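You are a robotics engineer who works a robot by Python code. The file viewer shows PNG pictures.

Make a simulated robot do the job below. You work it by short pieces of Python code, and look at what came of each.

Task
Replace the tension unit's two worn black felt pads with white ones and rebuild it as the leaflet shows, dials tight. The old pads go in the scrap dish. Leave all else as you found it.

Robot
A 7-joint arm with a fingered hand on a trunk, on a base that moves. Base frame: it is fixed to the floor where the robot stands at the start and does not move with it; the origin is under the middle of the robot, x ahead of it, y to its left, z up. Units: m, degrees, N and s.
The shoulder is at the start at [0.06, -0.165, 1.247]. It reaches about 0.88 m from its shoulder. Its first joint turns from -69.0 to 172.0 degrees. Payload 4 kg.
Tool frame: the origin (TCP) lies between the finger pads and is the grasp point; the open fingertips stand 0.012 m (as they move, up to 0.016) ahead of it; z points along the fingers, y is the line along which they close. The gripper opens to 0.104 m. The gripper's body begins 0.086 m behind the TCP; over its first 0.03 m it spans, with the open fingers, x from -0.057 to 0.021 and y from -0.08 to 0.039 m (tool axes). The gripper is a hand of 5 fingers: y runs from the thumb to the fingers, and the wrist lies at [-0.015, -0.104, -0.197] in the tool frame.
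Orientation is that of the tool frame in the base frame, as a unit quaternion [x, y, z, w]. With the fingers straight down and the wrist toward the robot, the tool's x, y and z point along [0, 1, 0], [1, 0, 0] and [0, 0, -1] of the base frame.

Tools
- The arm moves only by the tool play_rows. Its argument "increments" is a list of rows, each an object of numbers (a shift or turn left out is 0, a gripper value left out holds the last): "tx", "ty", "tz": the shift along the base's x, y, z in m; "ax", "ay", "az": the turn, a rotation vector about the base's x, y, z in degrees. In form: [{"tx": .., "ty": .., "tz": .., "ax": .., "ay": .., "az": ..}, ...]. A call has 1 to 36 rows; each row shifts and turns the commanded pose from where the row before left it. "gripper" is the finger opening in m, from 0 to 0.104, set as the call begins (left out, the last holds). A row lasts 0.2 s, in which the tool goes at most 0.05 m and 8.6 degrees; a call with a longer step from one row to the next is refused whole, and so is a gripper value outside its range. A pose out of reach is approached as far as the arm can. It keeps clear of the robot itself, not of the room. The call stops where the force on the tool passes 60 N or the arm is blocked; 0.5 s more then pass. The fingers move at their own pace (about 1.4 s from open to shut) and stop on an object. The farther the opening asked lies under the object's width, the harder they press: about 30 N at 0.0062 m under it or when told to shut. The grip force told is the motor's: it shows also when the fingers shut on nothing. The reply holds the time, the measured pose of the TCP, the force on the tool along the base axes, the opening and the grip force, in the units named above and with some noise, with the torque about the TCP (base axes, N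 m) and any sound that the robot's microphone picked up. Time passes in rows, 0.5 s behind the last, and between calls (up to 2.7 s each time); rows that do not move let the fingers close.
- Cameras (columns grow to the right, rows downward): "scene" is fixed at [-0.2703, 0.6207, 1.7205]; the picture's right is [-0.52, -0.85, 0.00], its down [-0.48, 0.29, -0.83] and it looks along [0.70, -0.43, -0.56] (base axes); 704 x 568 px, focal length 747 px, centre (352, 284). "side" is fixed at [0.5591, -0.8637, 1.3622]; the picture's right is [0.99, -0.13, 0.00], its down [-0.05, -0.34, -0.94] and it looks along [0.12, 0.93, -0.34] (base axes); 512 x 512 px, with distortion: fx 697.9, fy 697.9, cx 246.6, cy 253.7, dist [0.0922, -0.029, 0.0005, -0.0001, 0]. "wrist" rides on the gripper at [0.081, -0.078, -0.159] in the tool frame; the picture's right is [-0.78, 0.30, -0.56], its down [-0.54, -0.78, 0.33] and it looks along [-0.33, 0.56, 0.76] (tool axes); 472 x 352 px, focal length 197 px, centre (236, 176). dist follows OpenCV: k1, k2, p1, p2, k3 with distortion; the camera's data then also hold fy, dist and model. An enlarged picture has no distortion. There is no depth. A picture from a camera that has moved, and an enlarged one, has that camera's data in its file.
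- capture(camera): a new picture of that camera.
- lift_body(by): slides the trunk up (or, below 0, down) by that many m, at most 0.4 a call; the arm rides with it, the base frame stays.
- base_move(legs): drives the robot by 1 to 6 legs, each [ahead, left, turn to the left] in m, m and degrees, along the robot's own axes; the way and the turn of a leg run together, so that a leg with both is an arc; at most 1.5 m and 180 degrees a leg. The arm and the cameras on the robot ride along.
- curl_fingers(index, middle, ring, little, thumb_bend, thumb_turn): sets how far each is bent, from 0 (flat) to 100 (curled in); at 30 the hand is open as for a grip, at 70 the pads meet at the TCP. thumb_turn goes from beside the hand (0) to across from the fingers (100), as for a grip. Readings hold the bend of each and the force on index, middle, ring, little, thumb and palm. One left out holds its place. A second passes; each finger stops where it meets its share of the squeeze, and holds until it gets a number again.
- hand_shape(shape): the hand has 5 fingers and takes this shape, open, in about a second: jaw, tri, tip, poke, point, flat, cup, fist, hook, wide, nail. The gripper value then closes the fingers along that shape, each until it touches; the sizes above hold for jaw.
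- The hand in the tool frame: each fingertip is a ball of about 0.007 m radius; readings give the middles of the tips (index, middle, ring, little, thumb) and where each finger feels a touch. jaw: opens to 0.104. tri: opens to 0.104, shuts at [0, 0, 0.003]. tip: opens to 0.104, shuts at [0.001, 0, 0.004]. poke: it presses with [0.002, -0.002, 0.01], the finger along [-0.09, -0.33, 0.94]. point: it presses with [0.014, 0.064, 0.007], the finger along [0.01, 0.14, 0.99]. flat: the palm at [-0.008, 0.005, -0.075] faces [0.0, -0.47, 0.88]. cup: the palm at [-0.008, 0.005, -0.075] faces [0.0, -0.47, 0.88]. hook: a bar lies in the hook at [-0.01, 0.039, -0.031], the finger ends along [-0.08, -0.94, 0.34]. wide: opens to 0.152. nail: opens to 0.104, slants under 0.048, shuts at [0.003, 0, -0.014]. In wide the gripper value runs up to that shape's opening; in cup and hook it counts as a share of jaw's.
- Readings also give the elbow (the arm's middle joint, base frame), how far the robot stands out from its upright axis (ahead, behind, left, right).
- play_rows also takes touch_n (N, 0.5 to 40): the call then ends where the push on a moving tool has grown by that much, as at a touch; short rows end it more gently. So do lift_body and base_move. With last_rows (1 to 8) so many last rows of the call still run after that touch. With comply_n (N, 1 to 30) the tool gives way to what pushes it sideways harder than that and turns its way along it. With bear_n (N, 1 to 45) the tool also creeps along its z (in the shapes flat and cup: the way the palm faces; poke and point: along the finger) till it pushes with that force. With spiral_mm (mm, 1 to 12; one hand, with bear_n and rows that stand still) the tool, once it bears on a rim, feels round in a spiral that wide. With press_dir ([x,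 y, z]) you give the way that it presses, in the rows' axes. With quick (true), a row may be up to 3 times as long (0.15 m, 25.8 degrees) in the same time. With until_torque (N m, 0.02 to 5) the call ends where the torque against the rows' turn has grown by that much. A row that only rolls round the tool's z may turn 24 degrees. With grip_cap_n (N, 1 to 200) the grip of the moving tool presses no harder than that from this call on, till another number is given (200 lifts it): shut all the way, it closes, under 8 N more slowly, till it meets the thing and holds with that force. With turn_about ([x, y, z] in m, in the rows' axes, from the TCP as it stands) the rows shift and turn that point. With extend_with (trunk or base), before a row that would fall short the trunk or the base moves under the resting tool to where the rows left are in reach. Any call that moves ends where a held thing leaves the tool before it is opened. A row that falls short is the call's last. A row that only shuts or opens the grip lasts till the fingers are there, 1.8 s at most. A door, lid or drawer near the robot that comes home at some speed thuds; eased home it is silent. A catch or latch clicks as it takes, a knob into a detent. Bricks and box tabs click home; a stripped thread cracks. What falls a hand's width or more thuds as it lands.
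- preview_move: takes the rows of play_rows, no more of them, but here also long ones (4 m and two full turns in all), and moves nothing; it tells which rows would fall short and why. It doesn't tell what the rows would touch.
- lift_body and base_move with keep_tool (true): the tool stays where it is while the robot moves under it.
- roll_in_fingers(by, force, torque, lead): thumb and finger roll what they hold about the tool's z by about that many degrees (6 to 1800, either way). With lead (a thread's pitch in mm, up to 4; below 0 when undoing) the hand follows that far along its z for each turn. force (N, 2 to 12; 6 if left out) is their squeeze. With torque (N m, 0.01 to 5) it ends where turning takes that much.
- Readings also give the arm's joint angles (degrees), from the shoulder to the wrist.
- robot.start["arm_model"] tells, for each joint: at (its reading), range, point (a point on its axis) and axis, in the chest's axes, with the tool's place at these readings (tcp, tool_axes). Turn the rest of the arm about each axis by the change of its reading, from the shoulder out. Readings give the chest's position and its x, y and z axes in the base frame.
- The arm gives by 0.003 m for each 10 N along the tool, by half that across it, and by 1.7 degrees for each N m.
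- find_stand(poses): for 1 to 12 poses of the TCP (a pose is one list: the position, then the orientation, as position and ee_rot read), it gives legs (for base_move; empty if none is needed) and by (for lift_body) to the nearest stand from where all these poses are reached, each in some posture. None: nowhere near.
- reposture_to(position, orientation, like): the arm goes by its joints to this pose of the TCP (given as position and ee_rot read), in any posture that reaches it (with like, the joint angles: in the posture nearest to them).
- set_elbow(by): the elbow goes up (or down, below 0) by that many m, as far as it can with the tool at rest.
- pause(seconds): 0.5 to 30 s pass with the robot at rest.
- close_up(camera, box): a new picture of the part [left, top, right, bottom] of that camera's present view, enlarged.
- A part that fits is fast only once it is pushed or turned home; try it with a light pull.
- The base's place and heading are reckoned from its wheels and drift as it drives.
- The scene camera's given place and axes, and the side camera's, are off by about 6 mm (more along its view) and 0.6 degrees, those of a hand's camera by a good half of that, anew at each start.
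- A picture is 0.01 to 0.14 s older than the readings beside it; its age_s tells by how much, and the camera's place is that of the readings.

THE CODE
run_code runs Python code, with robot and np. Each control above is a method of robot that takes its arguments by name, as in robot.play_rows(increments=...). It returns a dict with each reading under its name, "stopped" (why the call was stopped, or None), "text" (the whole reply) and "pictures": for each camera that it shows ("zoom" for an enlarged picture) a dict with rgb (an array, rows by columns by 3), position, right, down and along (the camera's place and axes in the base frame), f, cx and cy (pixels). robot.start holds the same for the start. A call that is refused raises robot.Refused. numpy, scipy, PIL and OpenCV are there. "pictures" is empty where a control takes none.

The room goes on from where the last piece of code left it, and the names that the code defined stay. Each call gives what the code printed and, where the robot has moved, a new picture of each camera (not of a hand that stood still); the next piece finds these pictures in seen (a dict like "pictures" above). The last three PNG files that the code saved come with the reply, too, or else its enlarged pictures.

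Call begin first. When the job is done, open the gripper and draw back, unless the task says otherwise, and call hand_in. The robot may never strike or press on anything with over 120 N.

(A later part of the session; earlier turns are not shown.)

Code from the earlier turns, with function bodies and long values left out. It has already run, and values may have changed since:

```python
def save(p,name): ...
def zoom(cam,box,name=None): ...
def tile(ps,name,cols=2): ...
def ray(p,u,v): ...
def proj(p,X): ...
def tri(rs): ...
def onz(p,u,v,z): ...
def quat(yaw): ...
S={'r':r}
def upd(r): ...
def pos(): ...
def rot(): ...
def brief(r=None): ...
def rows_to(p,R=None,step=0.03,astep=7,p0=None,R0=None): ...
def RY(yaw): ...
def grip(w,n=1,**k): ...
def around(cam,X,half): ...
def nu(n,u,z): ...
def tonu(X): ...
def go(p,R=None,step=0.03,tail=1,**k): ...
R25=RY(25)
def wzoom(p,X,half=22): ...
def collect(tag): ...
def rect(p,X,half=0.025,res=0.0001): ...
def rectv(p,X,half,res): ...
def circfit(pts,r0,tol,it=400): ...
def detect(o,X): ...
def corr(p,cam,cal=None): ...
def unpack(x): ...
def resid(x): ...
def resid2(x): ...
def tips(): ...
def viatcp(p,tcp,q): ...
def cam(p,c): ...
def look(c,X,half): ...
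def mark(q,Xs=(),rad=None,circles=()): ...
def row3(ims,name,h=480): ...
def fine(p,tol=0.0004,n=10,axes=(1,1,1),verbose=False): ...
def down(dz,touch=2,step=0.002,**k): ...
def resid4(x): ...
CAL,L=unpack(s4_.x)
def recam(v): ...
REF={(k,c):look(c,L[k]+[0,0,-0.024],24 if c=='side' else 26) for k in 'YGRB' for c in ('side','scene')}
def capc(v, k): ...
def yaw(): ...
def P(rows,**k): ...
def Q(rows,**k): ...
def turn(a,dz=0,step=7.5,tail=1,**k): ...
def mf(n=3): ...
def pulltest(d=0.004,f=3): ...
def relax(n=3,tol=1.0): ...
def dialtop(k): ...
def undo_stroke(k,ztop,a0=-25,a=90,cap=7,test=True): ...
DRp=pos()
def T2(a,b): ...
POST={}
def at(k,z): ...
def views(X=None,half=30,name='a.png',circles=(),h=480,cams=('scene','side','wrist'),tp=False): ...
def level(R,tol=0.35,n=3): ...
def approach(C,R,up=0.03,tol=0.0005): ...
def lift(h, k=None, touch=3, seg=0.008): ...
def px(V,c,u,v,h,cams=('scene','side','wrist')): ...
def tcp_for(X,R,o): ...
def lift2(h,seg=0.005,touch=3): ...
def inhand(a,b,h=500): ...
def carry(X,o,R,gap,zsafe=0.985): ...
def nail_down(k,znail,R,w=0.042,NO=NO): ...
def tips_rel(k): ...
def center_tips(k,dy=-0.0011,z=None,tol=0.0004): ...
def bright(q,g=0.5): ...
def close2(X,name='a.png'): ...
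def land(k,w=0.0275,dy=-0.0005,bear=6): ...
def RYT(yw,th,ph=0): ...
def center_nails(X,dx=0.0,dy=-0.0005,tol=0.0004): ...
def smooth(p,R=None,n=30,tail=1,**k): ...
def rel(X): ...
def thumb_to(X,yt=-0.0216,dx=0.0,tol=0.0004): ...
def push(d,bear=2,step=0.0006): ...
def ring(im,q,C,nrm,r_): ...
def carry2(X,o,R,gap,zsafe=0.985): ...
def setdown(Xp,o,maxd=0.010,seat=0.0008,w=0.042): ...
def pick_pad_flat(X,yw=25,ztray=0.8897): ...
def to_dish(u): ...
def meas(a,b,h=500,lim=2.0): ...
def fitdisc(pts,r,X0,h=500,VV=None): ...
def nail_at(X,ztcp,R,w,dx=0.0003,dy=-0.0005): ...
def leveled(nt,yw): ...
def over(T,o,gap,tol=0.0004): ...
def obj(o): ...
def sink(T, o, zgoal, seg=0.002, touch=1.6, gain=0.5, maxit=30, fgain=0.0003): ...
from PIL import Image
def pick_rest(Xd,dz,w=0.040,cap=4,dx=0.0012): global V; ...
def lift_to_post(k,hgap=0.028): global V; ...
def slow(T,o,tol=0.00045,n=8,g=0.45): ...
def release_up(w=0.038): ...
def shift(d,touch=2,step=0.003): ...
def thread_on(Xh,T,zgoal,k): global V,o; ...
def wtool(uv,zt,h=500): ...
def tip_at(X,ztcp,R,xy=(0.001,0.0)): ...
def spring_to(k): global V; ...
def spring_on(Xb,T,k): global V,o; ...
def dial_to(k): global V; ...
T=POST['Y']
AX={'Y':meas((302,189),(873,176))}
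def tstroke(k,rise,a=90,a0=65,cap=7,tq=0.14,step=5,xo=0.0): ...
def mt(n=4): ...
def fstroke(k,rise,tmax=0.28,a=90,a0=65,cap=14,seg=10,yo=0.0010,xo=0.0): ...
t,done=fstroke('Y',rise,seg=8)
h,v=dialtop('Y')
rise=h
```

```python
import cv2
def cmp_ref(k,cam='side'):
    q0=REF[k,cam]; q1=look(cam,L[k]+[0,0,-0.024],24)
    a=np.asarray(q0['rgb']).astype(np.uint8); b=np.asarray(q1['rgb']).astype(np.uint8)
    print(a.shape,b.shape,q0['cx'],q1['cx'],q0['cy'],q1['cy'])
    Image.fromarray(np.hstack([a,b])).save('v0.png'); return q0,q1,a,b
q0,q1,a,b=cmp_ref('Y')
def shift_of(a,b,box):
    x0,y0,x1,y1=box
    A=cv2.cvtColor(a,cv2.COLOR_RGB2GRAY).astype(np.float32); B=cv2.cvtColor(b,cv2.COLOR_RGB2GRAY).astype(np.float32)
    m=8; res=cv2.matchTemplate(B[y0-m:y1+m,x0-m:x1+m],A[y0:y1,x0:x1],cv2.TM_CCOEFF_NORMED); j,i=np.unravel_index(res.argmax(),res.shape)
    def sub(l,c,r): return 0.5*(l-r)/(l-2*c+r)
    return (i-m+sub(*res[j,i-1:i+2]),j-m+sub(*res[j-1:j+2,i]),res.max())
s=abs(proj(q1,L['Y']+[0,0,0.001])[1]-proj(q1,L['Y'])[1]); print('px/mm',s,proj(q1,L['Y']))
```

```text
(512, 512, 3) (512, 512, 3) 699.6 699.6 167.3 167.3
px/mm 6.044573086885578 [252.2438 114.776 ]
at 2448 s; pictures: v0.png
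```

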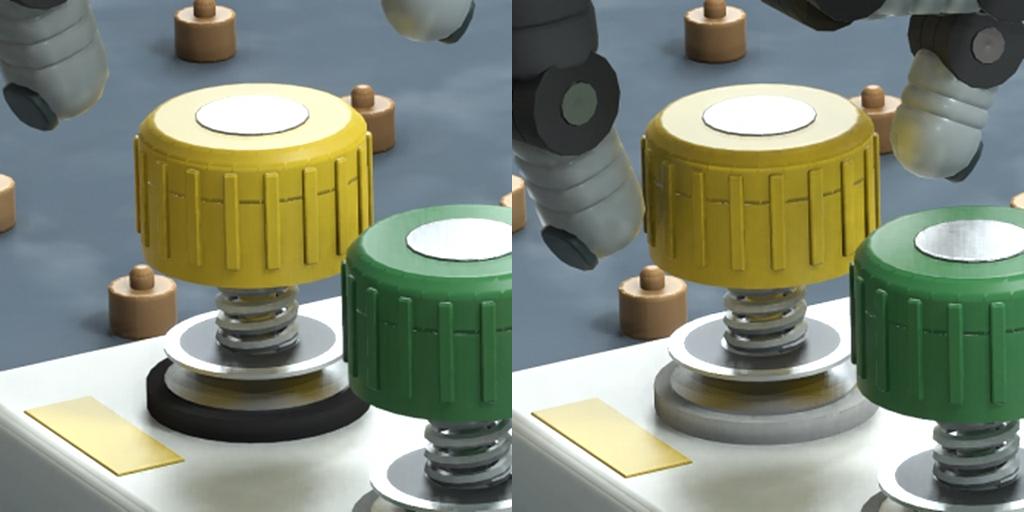

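```python
for name,box in [('dial cap',(190,90,315,142)),('sticker',(15,388,195,485)),('rest',(168,10,245,68)),('rest2',(102,258,170,320)),('green',(345,200,500,290)),('green ribs',(350,280,500,400))]:
    dx,dy,sc=shift_of(a,b,box); print(name,round(dx/s,3),round(dy/s,3),round(sc,3))
```

```text
dial cap -0.822 0.096 0.926
sticker -0.724 0.345 0.971
rest -0.302 0.069 0.994
rest2 -0.271 0.098 0.988
green -0.779 0.199 0.941
green ribs -0.371 0.161 0.904
at 2448 s; pictures: none, as the robot has not moved
```

```python
AX['Y']=AX['Y']+[-0.0001,-0.0001,0]
t,done=fstroke('Y',0.0,seg=8,xo=-0.0003)
go(pos(),RY(25)); print(t,done)
def relh(k,boxes):
    q0,q1,a,b=cmp_ref(k); s=abs(proj(q1,L[k]+[0,0,0.001])[1]-proj(q1,L[k])[1])
    for name,box in boxes:
        dx,dy,sc=shift_of(a,b,box); print(name,round(dx/s,3),round(dy/s,3),round(sc,3))
BY=[('dial cap',(190,90,315,142)),('sticker',(15,388,195,485)),('rest',(168,10,245,68)),('green',(345,200,500,290))]
relh('Y',BY)
```

```text
F0 [ 0.3 -0.3  0.3] T0 -0.04 w 0.0309
(8, 0.107, [1.0, 0.4, -0.6], '') (16, 0.173, [1.6, -1.8, 0.1], '') (23, 0.187, [-1.2, 0.1, 1.0], '') (31, 0.223, [0.7, -1.4, 0.5], '') (40, 0.21, [0.8, -1.5, 0.2], '') (47, 0.213, [-1.7, -0.2, -0.7], '') (55, 0.25, [-2.0, -0.9, -1.1], '') (64, 0.25, [-0.5, 0.1, 0.5], '') (72, 0.257, [-0.2, -2.1, 0.6], '') (79, 0.273, [2.4, -1.4, 0.2], '') (88, 0.317, [3.0, -1.3, 1.0], '') [13.1, 0.0, 0.0, 0.1, 12.8, 0.0] [[0.0009, 0.017, 0.0043], None, None, None, [0.0014, -0.0177, 0.0025]]
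87.51847154585869 True
(512, 512, 3) (512, 512, 3) 699.6 699.6 167.3 167.3
dial cap -0.742 0.219 0.944
sticker -0.636 0.295 0.971
rest -0.276 0.065 0.993
green -0.685 0.196 0.921
at 2481 s; pictures: scene, wrist, side, v0.png
```

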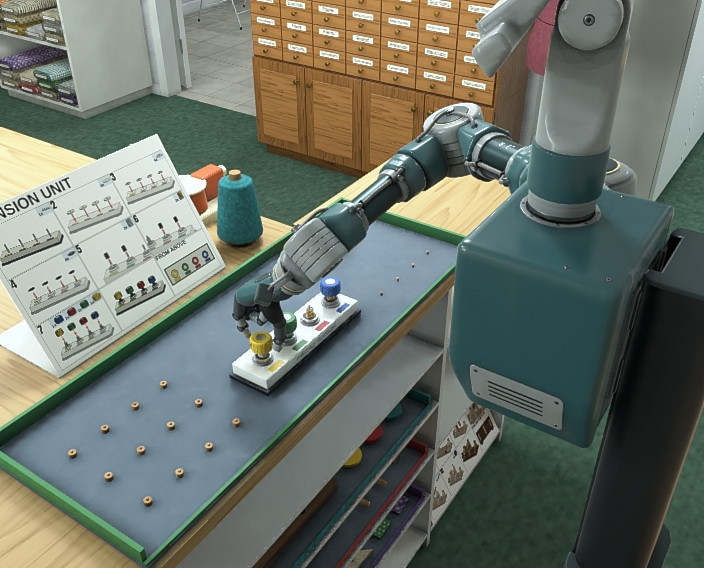

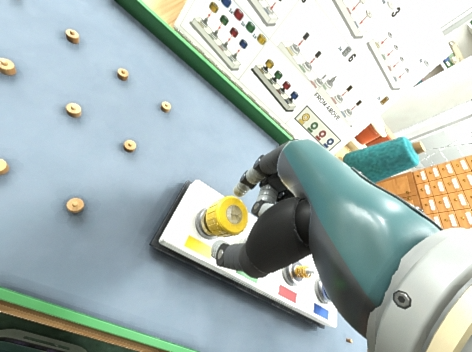

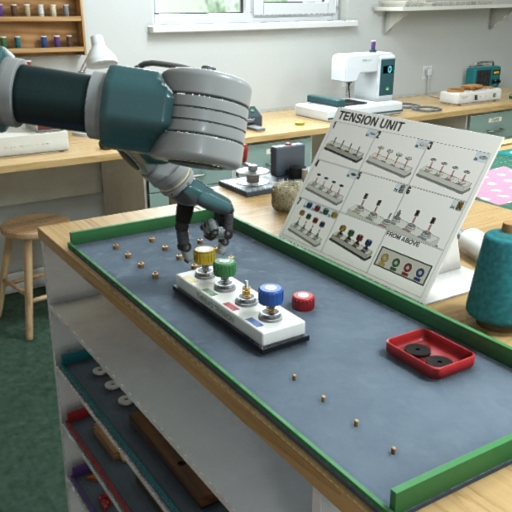

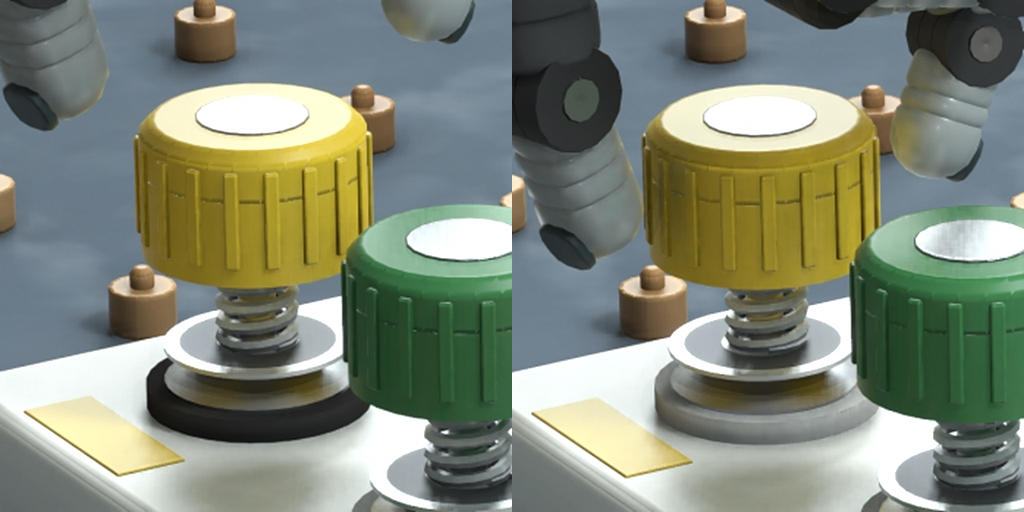

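```python
t,done=fstroke('Y',0.0,tmax=0.335,a=30,a0=45,seg=5,xo=-0.0003)
go(pos(),RY(25)); print(t,done)
relh('Y',BY)
```

```text
F0 [ 0.6 -0.2 -0.2] T0 0.105 w 0.0293
(5, 0.127, [1.0, -0.3, -0.7], '') (10, 0.207, [-2.6, -1.4, -1.1], '') (15, 0.227, [-2.4, -0.0, 0.4], '') (20, 0.25, [-0.5, -0.8, -0.8], '') (25, 0.267, [1.0, 1.9, 2.3], '') (30, 0.283, [0.6, -0.7, 2.7], '') [12.4, 0.0, 0.0, 0.1, 13.4, 0.0] [[0.0004, 0.0167, 0.0029], None, None, None, [-0.0001, -0.0176, 0.0021]]
29.55116957303204 False
(512, 512, 3) (512, 512, 3) 699.6 699.6 167.3 167.3
dial cap -0.722 0.23 0.931
sticker -0.609 0.274 0.97
rest -0.266 0.062 0.992
green -0.308 0.219 0.933
at 2503 s; pictures: scene, wrist, side, v0.png
```

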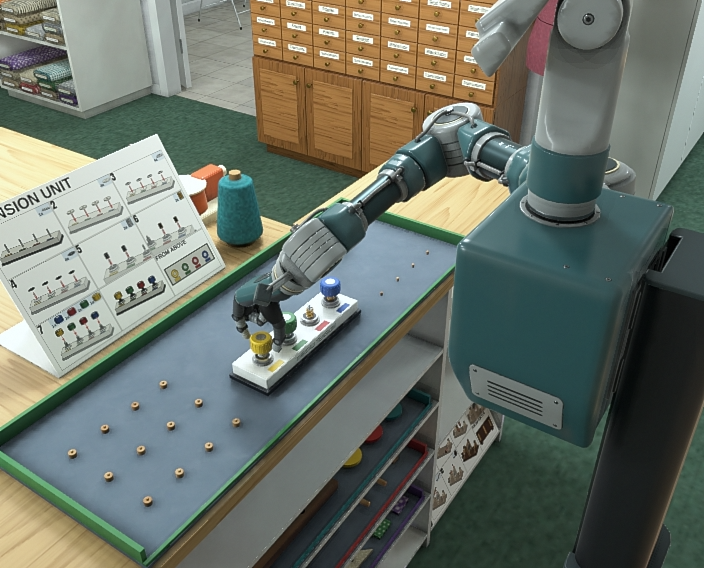

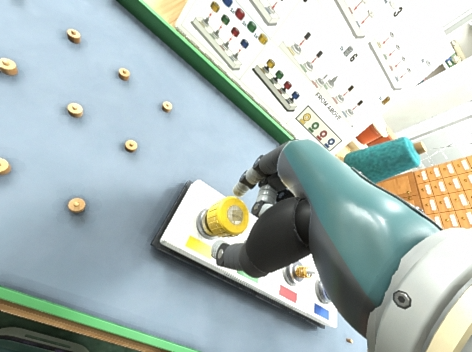

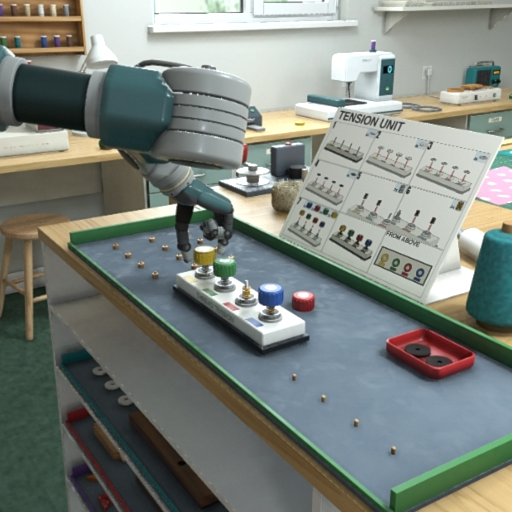

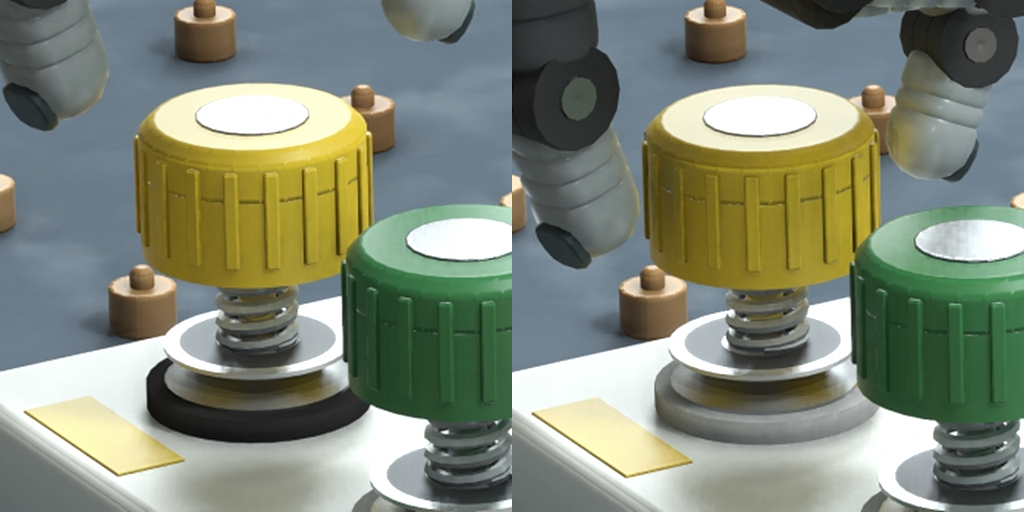

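```python
t,done=fstroke('Y',0.0,tmax=0.33,a=55,a0=55,seg=5,xo=-0.0003,cap=17)
go(pos(),RY(25)); print(t,done)
relh('Y',BY)
```

```text
F0 [-2.4 -0.4  0.1] T0 -0.025 w 0.028
(4, 0.11, [-2.0, -1.5, -0.2], '') (9, 0.25, [-2.3, 1.3, 0.3], '') (14, 0.347, [-2.1, -0.3, -0.5], '') [16.9, 0.1, 0.0, 0.0, 16.3, 0.1] [[0.0, 0.0173, 0.0033], None, None, None, [0.0005, -0.019, 0.0019]]
14.163507601571027 True
(512, 512, 3) (512, 512, 3) 699.6 699.6 167.3 167.3
dial cap -0.749 0.23 0.928
sticker -0.629 0.282 0.97
rest -0.279 0.059 0.994
green -0.57 0.203 0.946
at 2518 s; pictures: scene, wrist, side, v0.png
```

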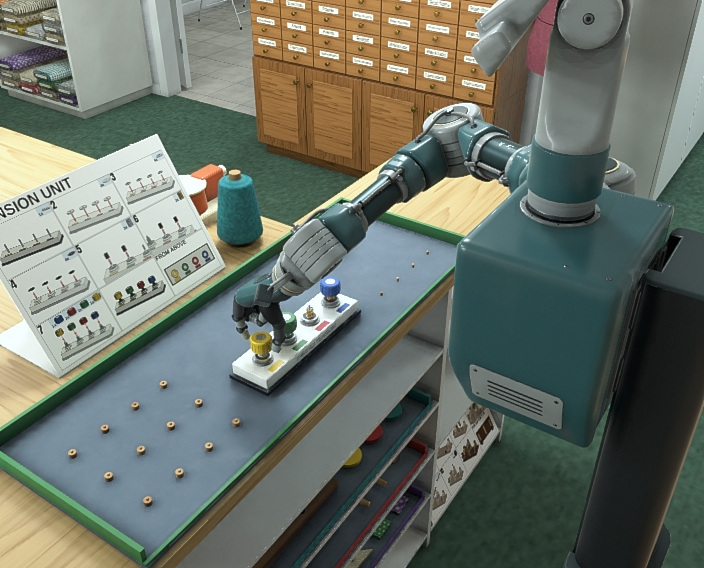

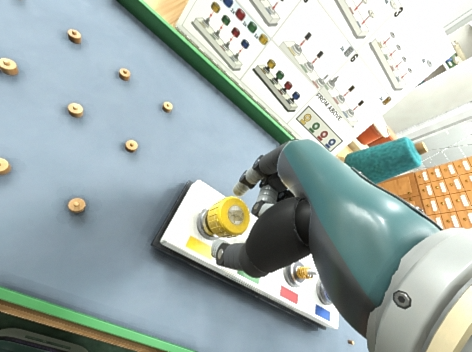

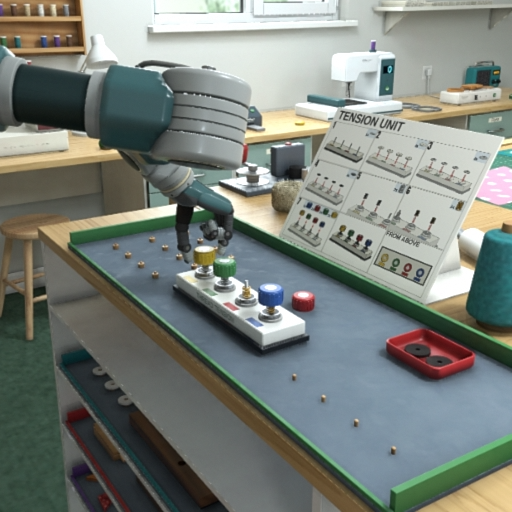

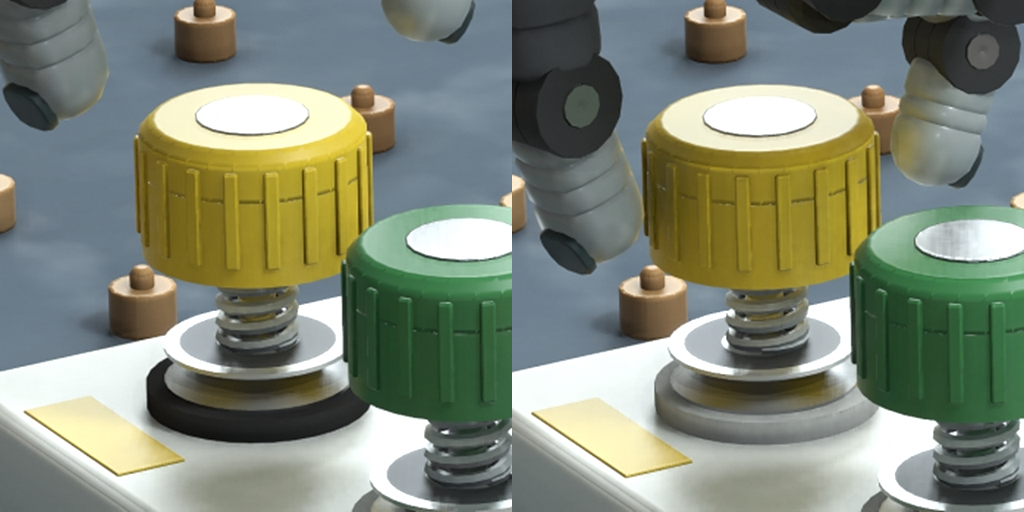

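```python
r=P([{'tz':0.004}]*6,touch_n=3); assert not r['stopped']
smooth(np.r_[pos()[:2],1.01],R25,n=5,tail=0)
smooth(np.r_[DRp[:2],1.01],R25,n=18,tail=0); smooth(np.r_[DRp[:2],0.965],R25,n=10); grip(0.048); print(S['r']['elbow'])
Vy=views(at('Y',0.948),26,'v2.png',h=450,cams=('scene','side'))
V=views(np.r_[DRp[:2],0.905],24,'v1.png',h=500)
```

```text
[0.5837, -0.1947, 1.257]
at 2528 s; pictures: scene, wrist, side, v2.png, v1.png
```

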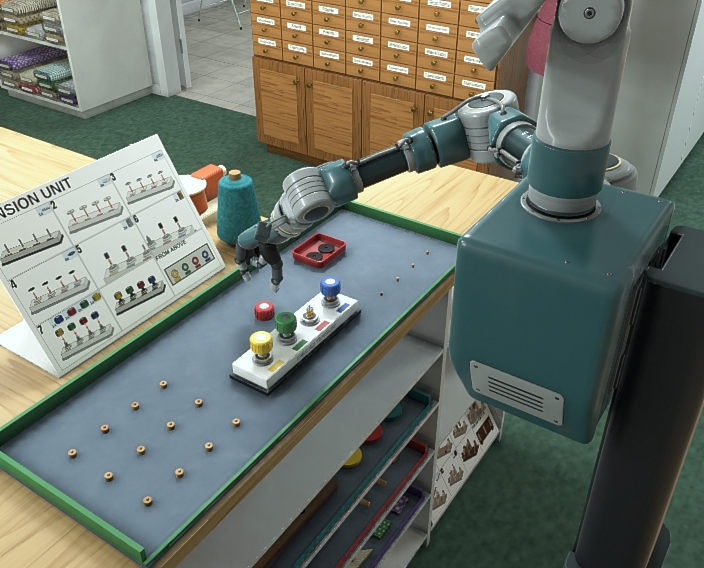

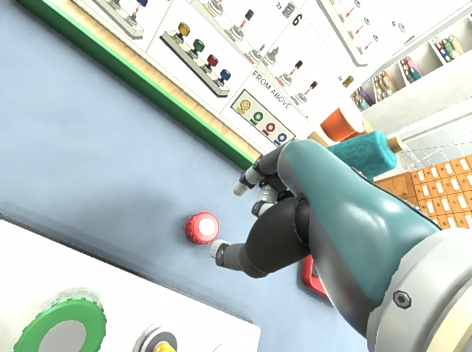

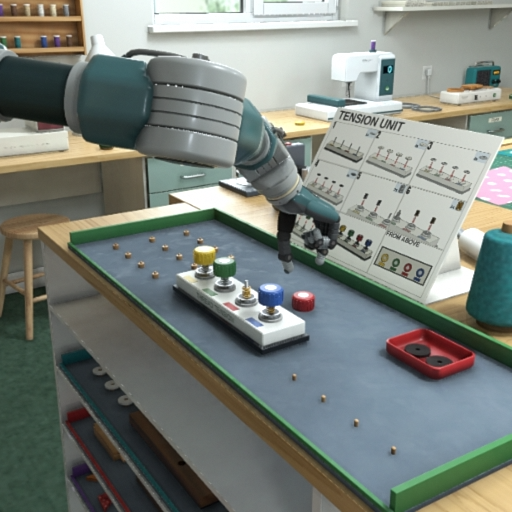

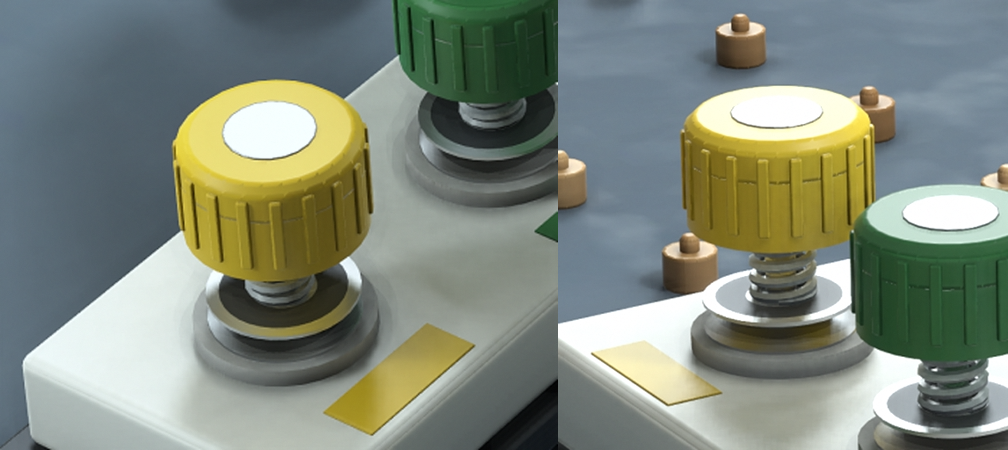

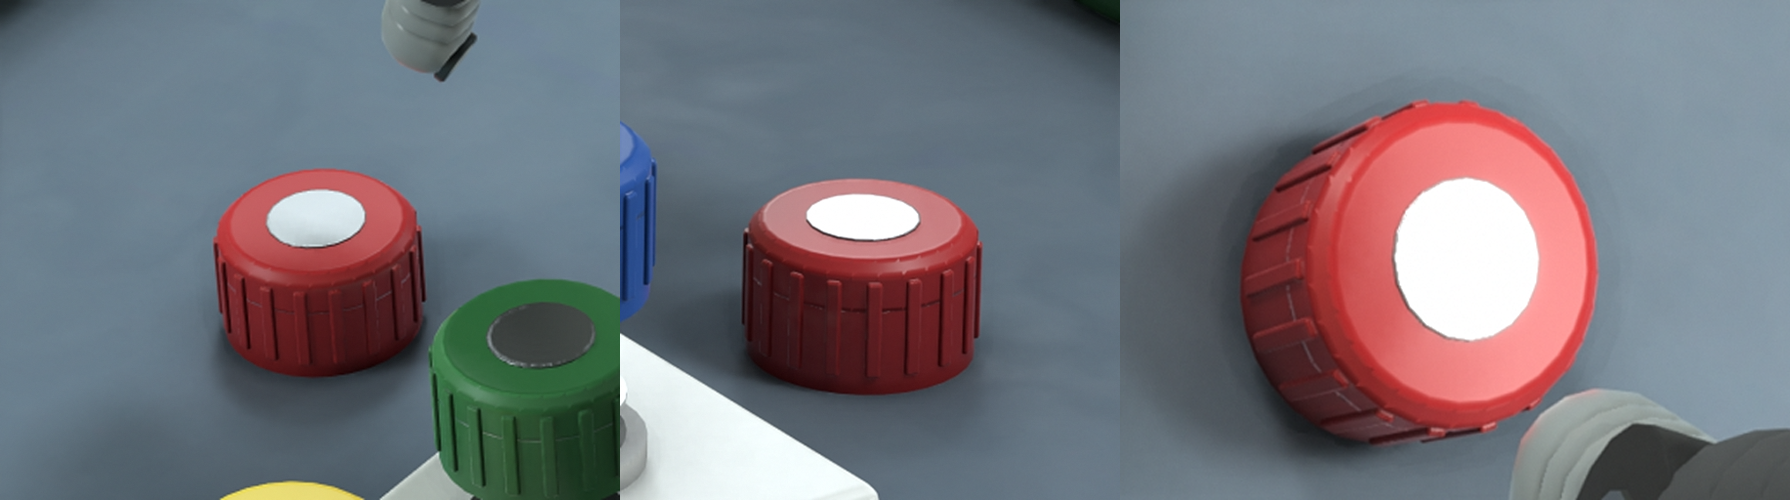

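```python
XR=meas((316,218),(863,216))
ok=tip_at(XR,XR[2]-0.0068,R25,xy=(0.0,0))
V=views(XR-[0,0,0.008],28,'v1.png',h=500); print(rel(XR))
```

```text
X [0.7857 0.1454 0.9121] err 1.12
pos err [-0.   0.2  1.5] None
[array([ 0.7, 31. ,  8.9]), array([  0.6, -31.3,   8.4])]
at 2534 s; pictures: scene, wrist, side, v1.png
```

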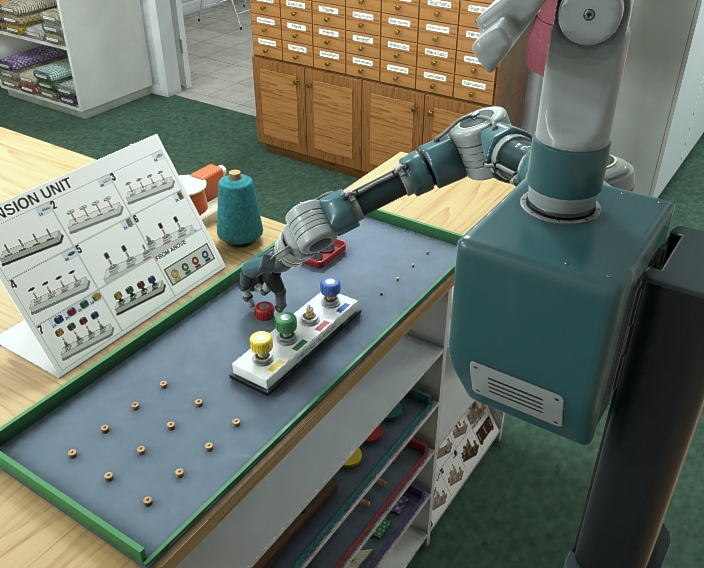

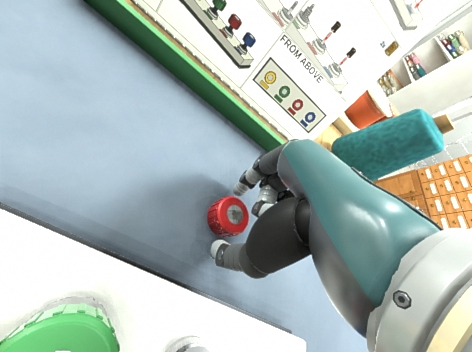

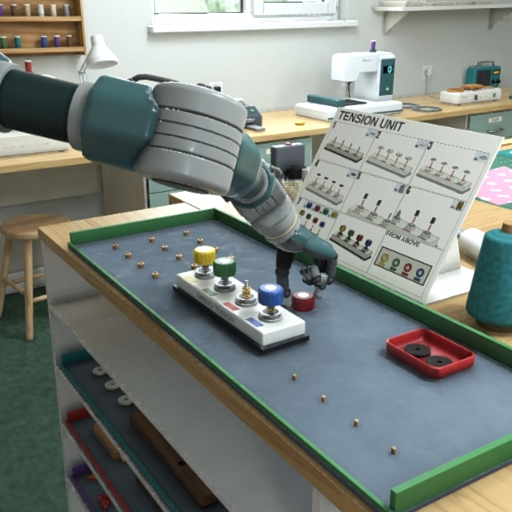

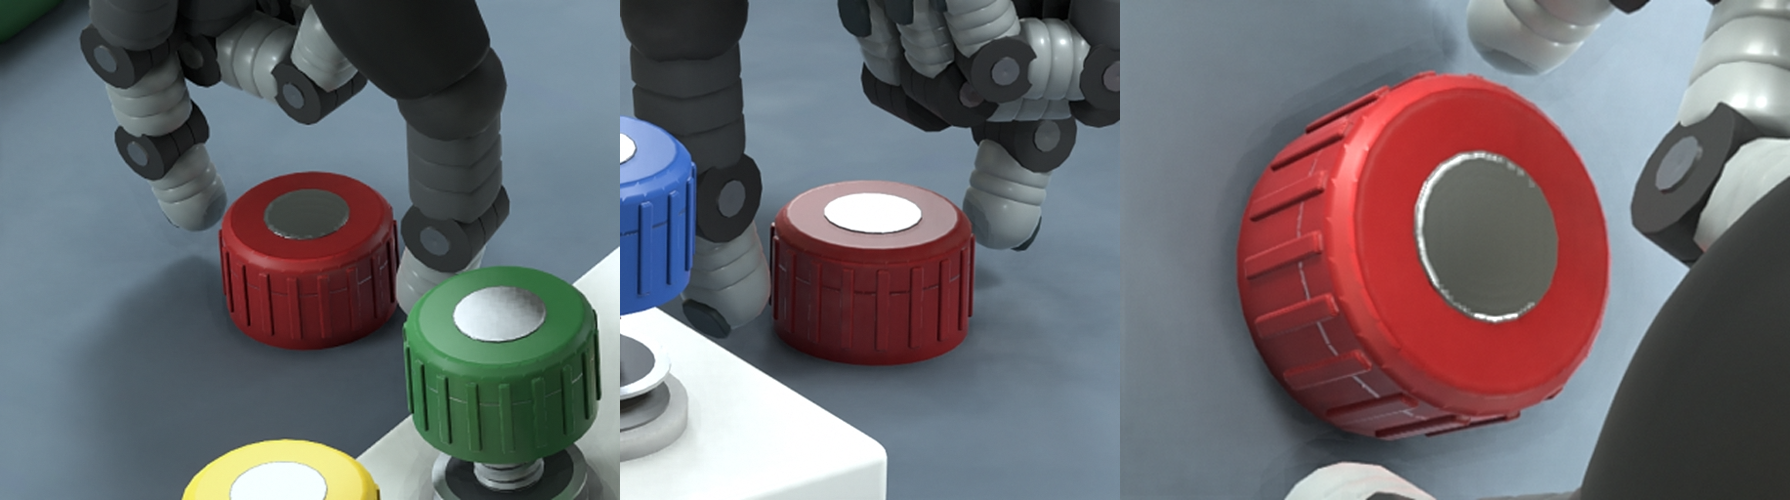

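```python
q=wtool((1487,237),-0.0055)
d=rot().apply([-0.0004,0.0,0]); P([{'tx':d[0]/2,'ty':d[1]/2,'tz':-0.0007}]*2+[{}])
r=P([{}]*8,gripper=0.0,grip_cap_n=7); brief(); print(S['r'].get('touch'))
P([{'tz':0.0015}]*4+[{'tz':0.004}]*3+[{}]); brief()
V=views(pos()-[0,0,0.002],24,'v0.png',h=400)
assert S['r']['width']>0.024 and min(S['r']['finger forces'][0],S['r']['finger forces'][4])>4
dial_to('R')
```

```text
wrist tool [ 0.79 -1.1  -5.5 ]
p [0.7865 0.1461 0.906 ] F [-0.6, -0.8, 0.5] T [0.02, 0.03, -0.02] w 0.0284 g 6.5 ff [7.3, 0.1, 0.0, 0.0, 7.2, 0.0] tips [-0.0004, 0.0201, 0.0041] [0.0, -0.0247, 0.003]
[[0.0002, 0.0154, 0.0039], None, None, None, [-0.0004, -0.0201, 0.0029]]
p [0.7847 0.1448 0.9236] F [-0.5, -0.4, -0.9] T [0.0, 0.01, -0.06] w 0.0284 g 7.8 ff [7.4, 0.0, 0.0, 0.1, 7.2, 0.1] tips [-0.0004, 0.0201, 0.0041] [0.0, -0.0247, 0.003]
p [0.6882 0.1032 0.9818] F [-0.5, 0.3, -0.9] T [-0.01, -0.02, 0.0] w 0.0294 g 6.9 ff [7.1, 0.1, 0.0, 0.0, 7.3, 0.0] tips [0.0003, 0.0206, 0.0042] [-0.0003, -0.0247, 0.0024]
[0.5546, -0.2609, 1.2683]
at 2548 s; pictures: scene, wrist, side, v0.png, v1.png
```

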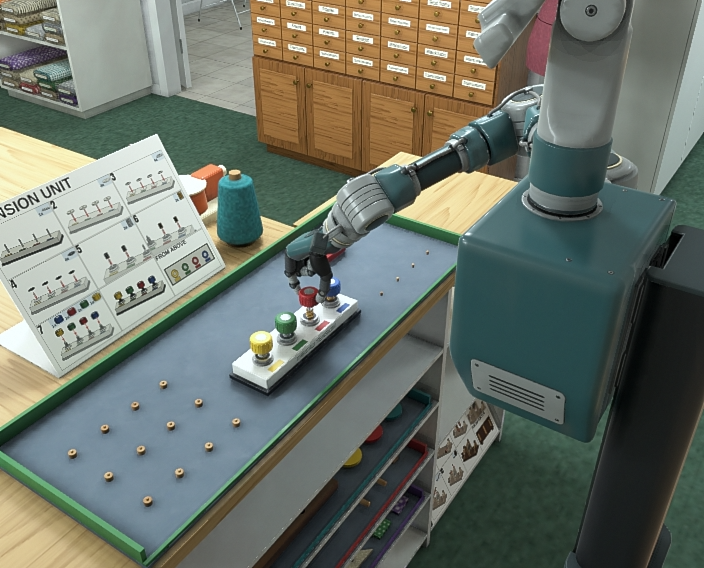

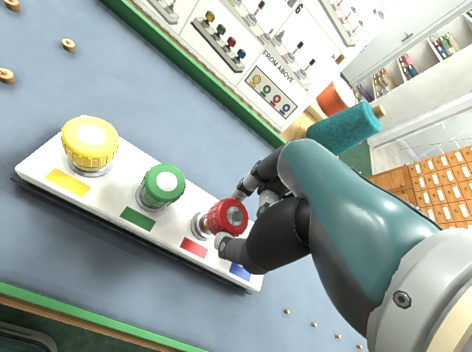

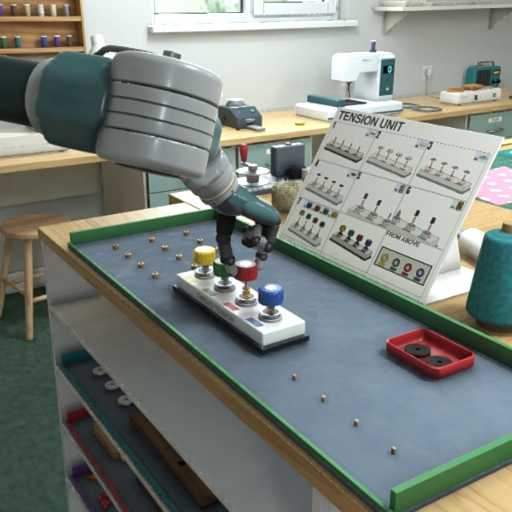

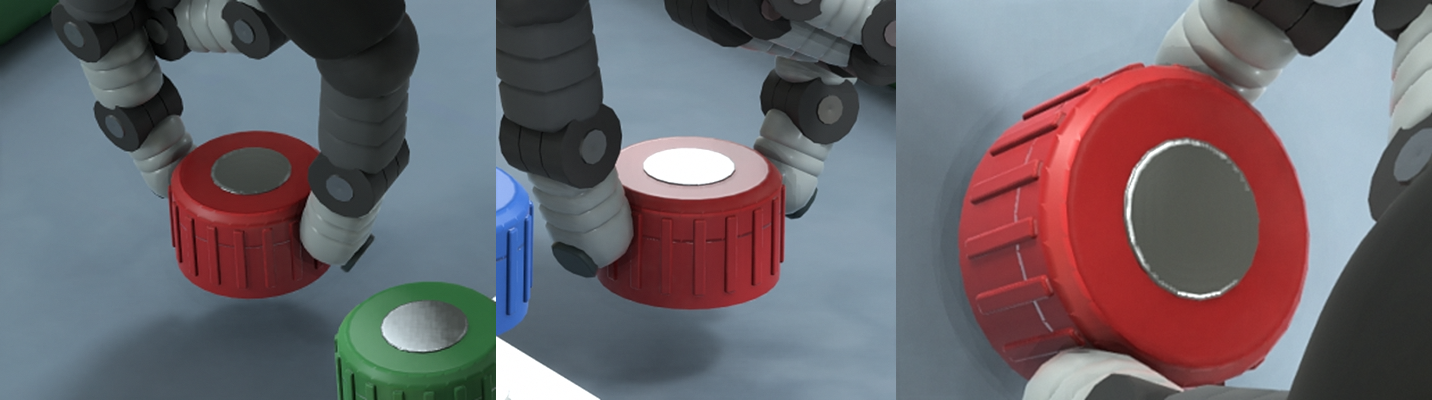

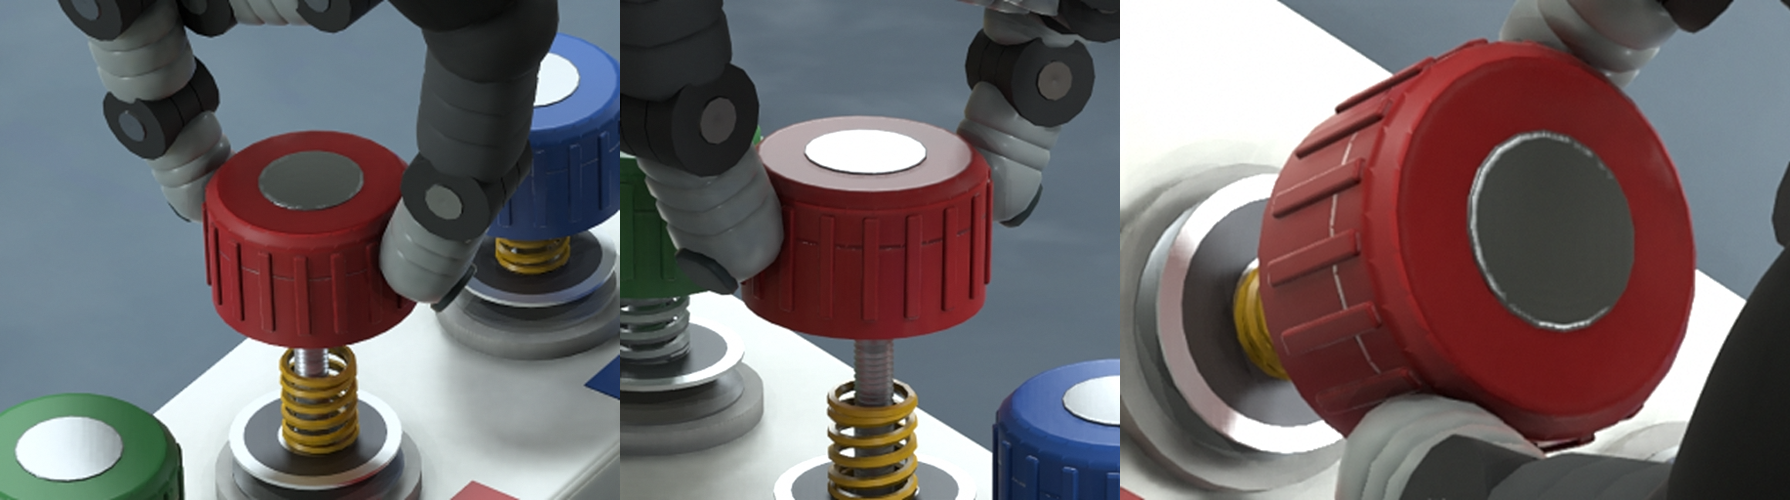

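```python
T=POST['R']
def on_z(cam,u,v,h=500): return ray(*px(V,cam,u,v,h))
# post shaft: compare the seen shaft with the projection of the stored axis
for cam,off_,u in (('scene',0,311),('side',620,874)):
    q=V[cam]; s=500/q['rgb'].shape[0]; print(cam,u,proj(q,T-[0,0,0.006])*s+[off_,0])
Xt=meas((311,180),(865,151)); print((Xt-T)*1000)
c,n=fitdisc({'scene':[(213,305),(232,329),(265,343),(310,348),(355,343),(395,327)],'side':[(748,305),(780,326),(825,337),(870,339),(920,334),(960,321),(984,300)]},0.0176,Xt-[0,0,0.023])
print((c-T)*1000,(Xt-c)*1000)
```

```text
scene 311 [311.4056 341.0395]
side 874 [874.8507 366.2344]
X [0.6849 0.103  0.9873] err 0.09
[-1.4334 -0.6581 27.9672]
centre [0.6847 0.1036 0.965 ] tool [ 1.74 -2.98 16.8 ] n [-0.001 -0.006  1.   ] tilt 0.3 n tool [-0.002 -0.005 -1.   ] rms 0.13 wshift [0. 0.]
[-1.5863 -0.1339  5.6796] [ 0.1529 -0.5243 22.2877]
at 2548 s; pictures: none, as the robot has not moved
```

```python
shift([0.0014,0.0003,-0.0038])
V=views(T+[0,0,0.010],24,'v1.png',h=500)
```

```text
Traceback (most recent call last):
  File "code191", line 2, in <module>
    V=views(T+[0,0,0.010],24,'v1.png',h=500)
  File "code30", line 4, in views
    V={c:look(c,X,half) for c in cams}
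         ~~~~^^^^^^^^^^
  File "code13", line 21, in look
    return cam(z,c)
TypeError: 'str' object is not callable
at 2550 s; pictures: scene, wrist, side, 3200_zoom.png
```

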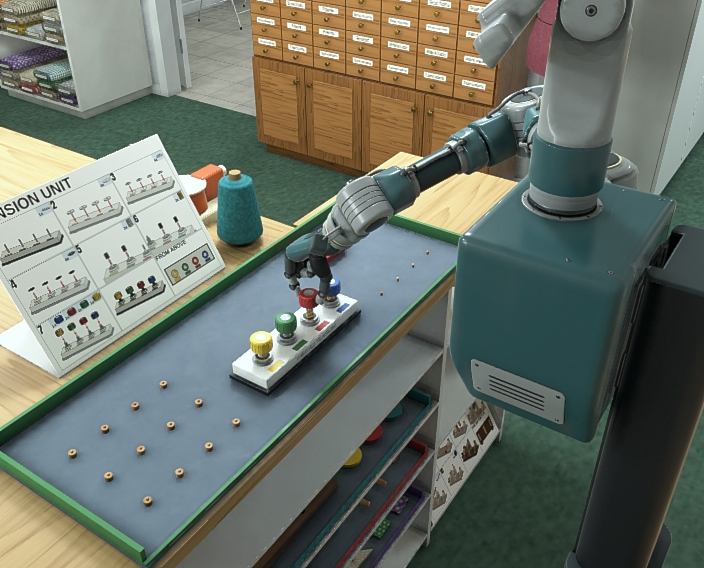

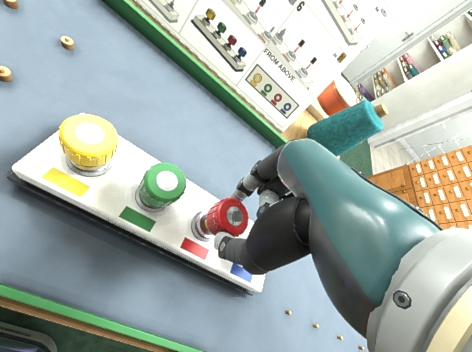

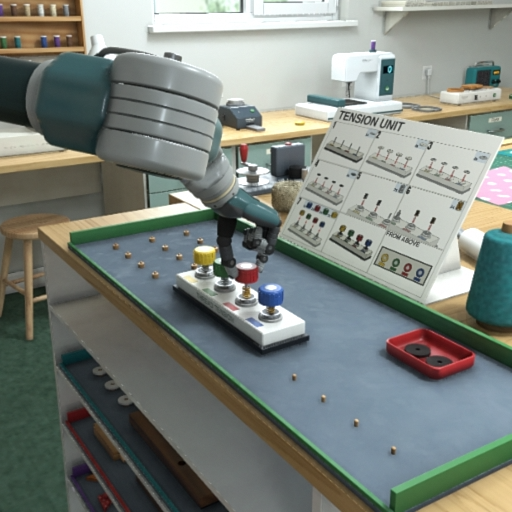

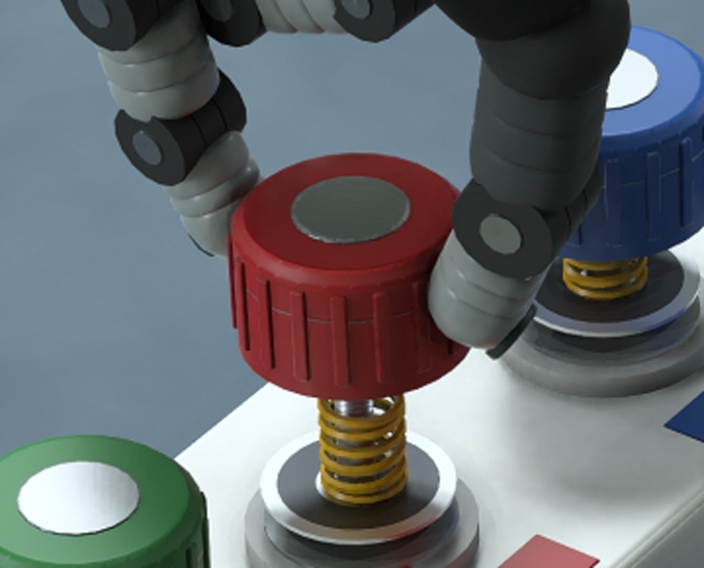

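```python
def cam(p,c):
    if c=='wrist': p=viatcp(p,p.get('tcp',pos()),p.get('q',S['r']['ee_rot']))
    return corr(p,c)
V=views(T+[0,0,0.010],24,'v1.png',h=500)
```

```text
at 2550 s; pictures: v1.png
```

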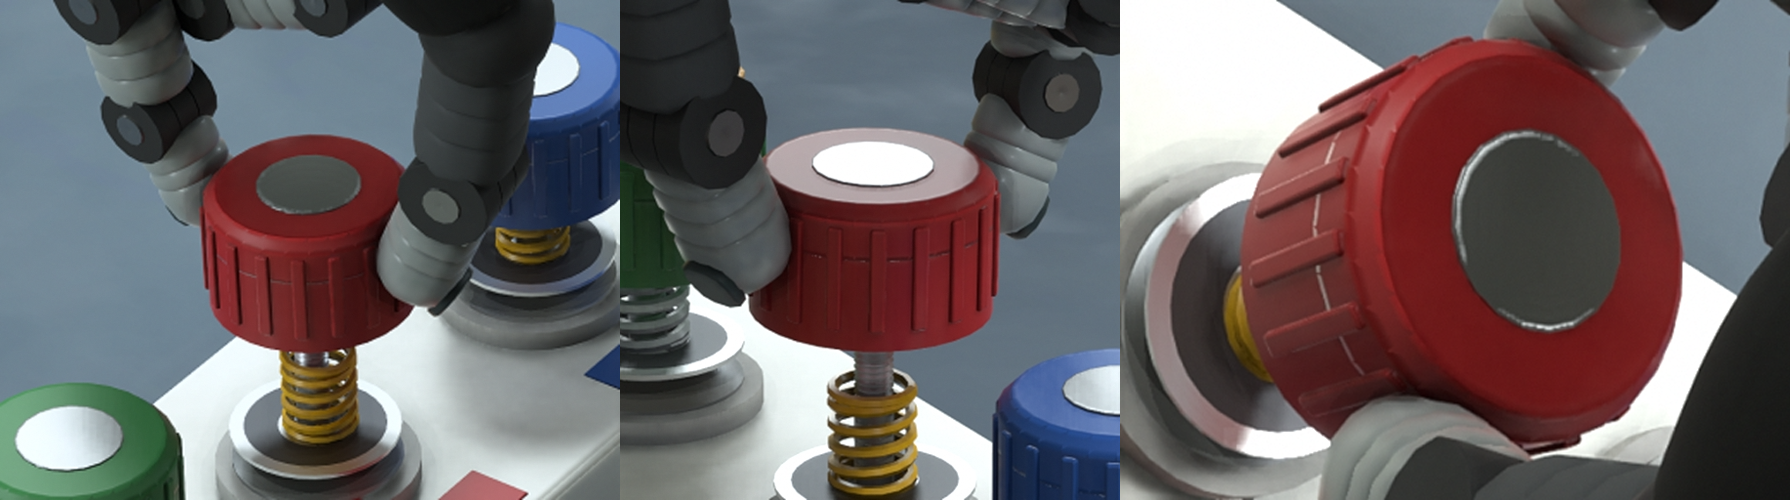

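```python
Xt=meas((309,183),(872,163)); print((Xt-T)*1000)
assert np.linalg.norm((Xt-T)[:2])<0.0013
o=rot().inv().apply(Xt-pos())
ok=sink(T,o,0.9735,gain=0,fgain=0.0004,touch=1.8,maxit=10); print(ok); brief(); print(obj(o))
V=views(T+[0,0,0.003],24,'v1.png',h=500); print('rise',dialtop('R')[0])
```

```text
X [0.6859 0.1029 0.9839] err 0.22
[-0.3941 -0.7478 24.5544]
[-2.  -2.4 22.4] [-0.3 -0.2 -0.2]  | [-0.8 -1.8 20.7] [0.4 0.7 0.5]  | [-0.4 -2.6 19.4] [1.1 1.  0.2]  | [-1.  -0.6 16.1] [ 0.2  2.8 -1.1] S | [-0.5 -0.9 15.8] [-1.5  1.1  0.6]  | [-1.6 -1.8 16.4] [-0.8  0.   0.5] S | [-1.7 -1.4 16.2] [ 0.1 -1.3  1.2] S | False
p [0.6873 0.1048 0.9689] F [-0.6, -1.3, 1.5] T [-0.02, 0.01, 0.0] w 0.0296 g 6.4 ff [7.0, 0.0, 0.0, 0.0, 7.4, 0.1] tips [-0.0002, 0.0198, 0.0038] [-0.0012, -0.0258, 0.0034]
[0.6846 0.1039 0.9755]
rise 3.451236865691326
at 2563 s; pictures: scene, wrist, side, v1.png
```

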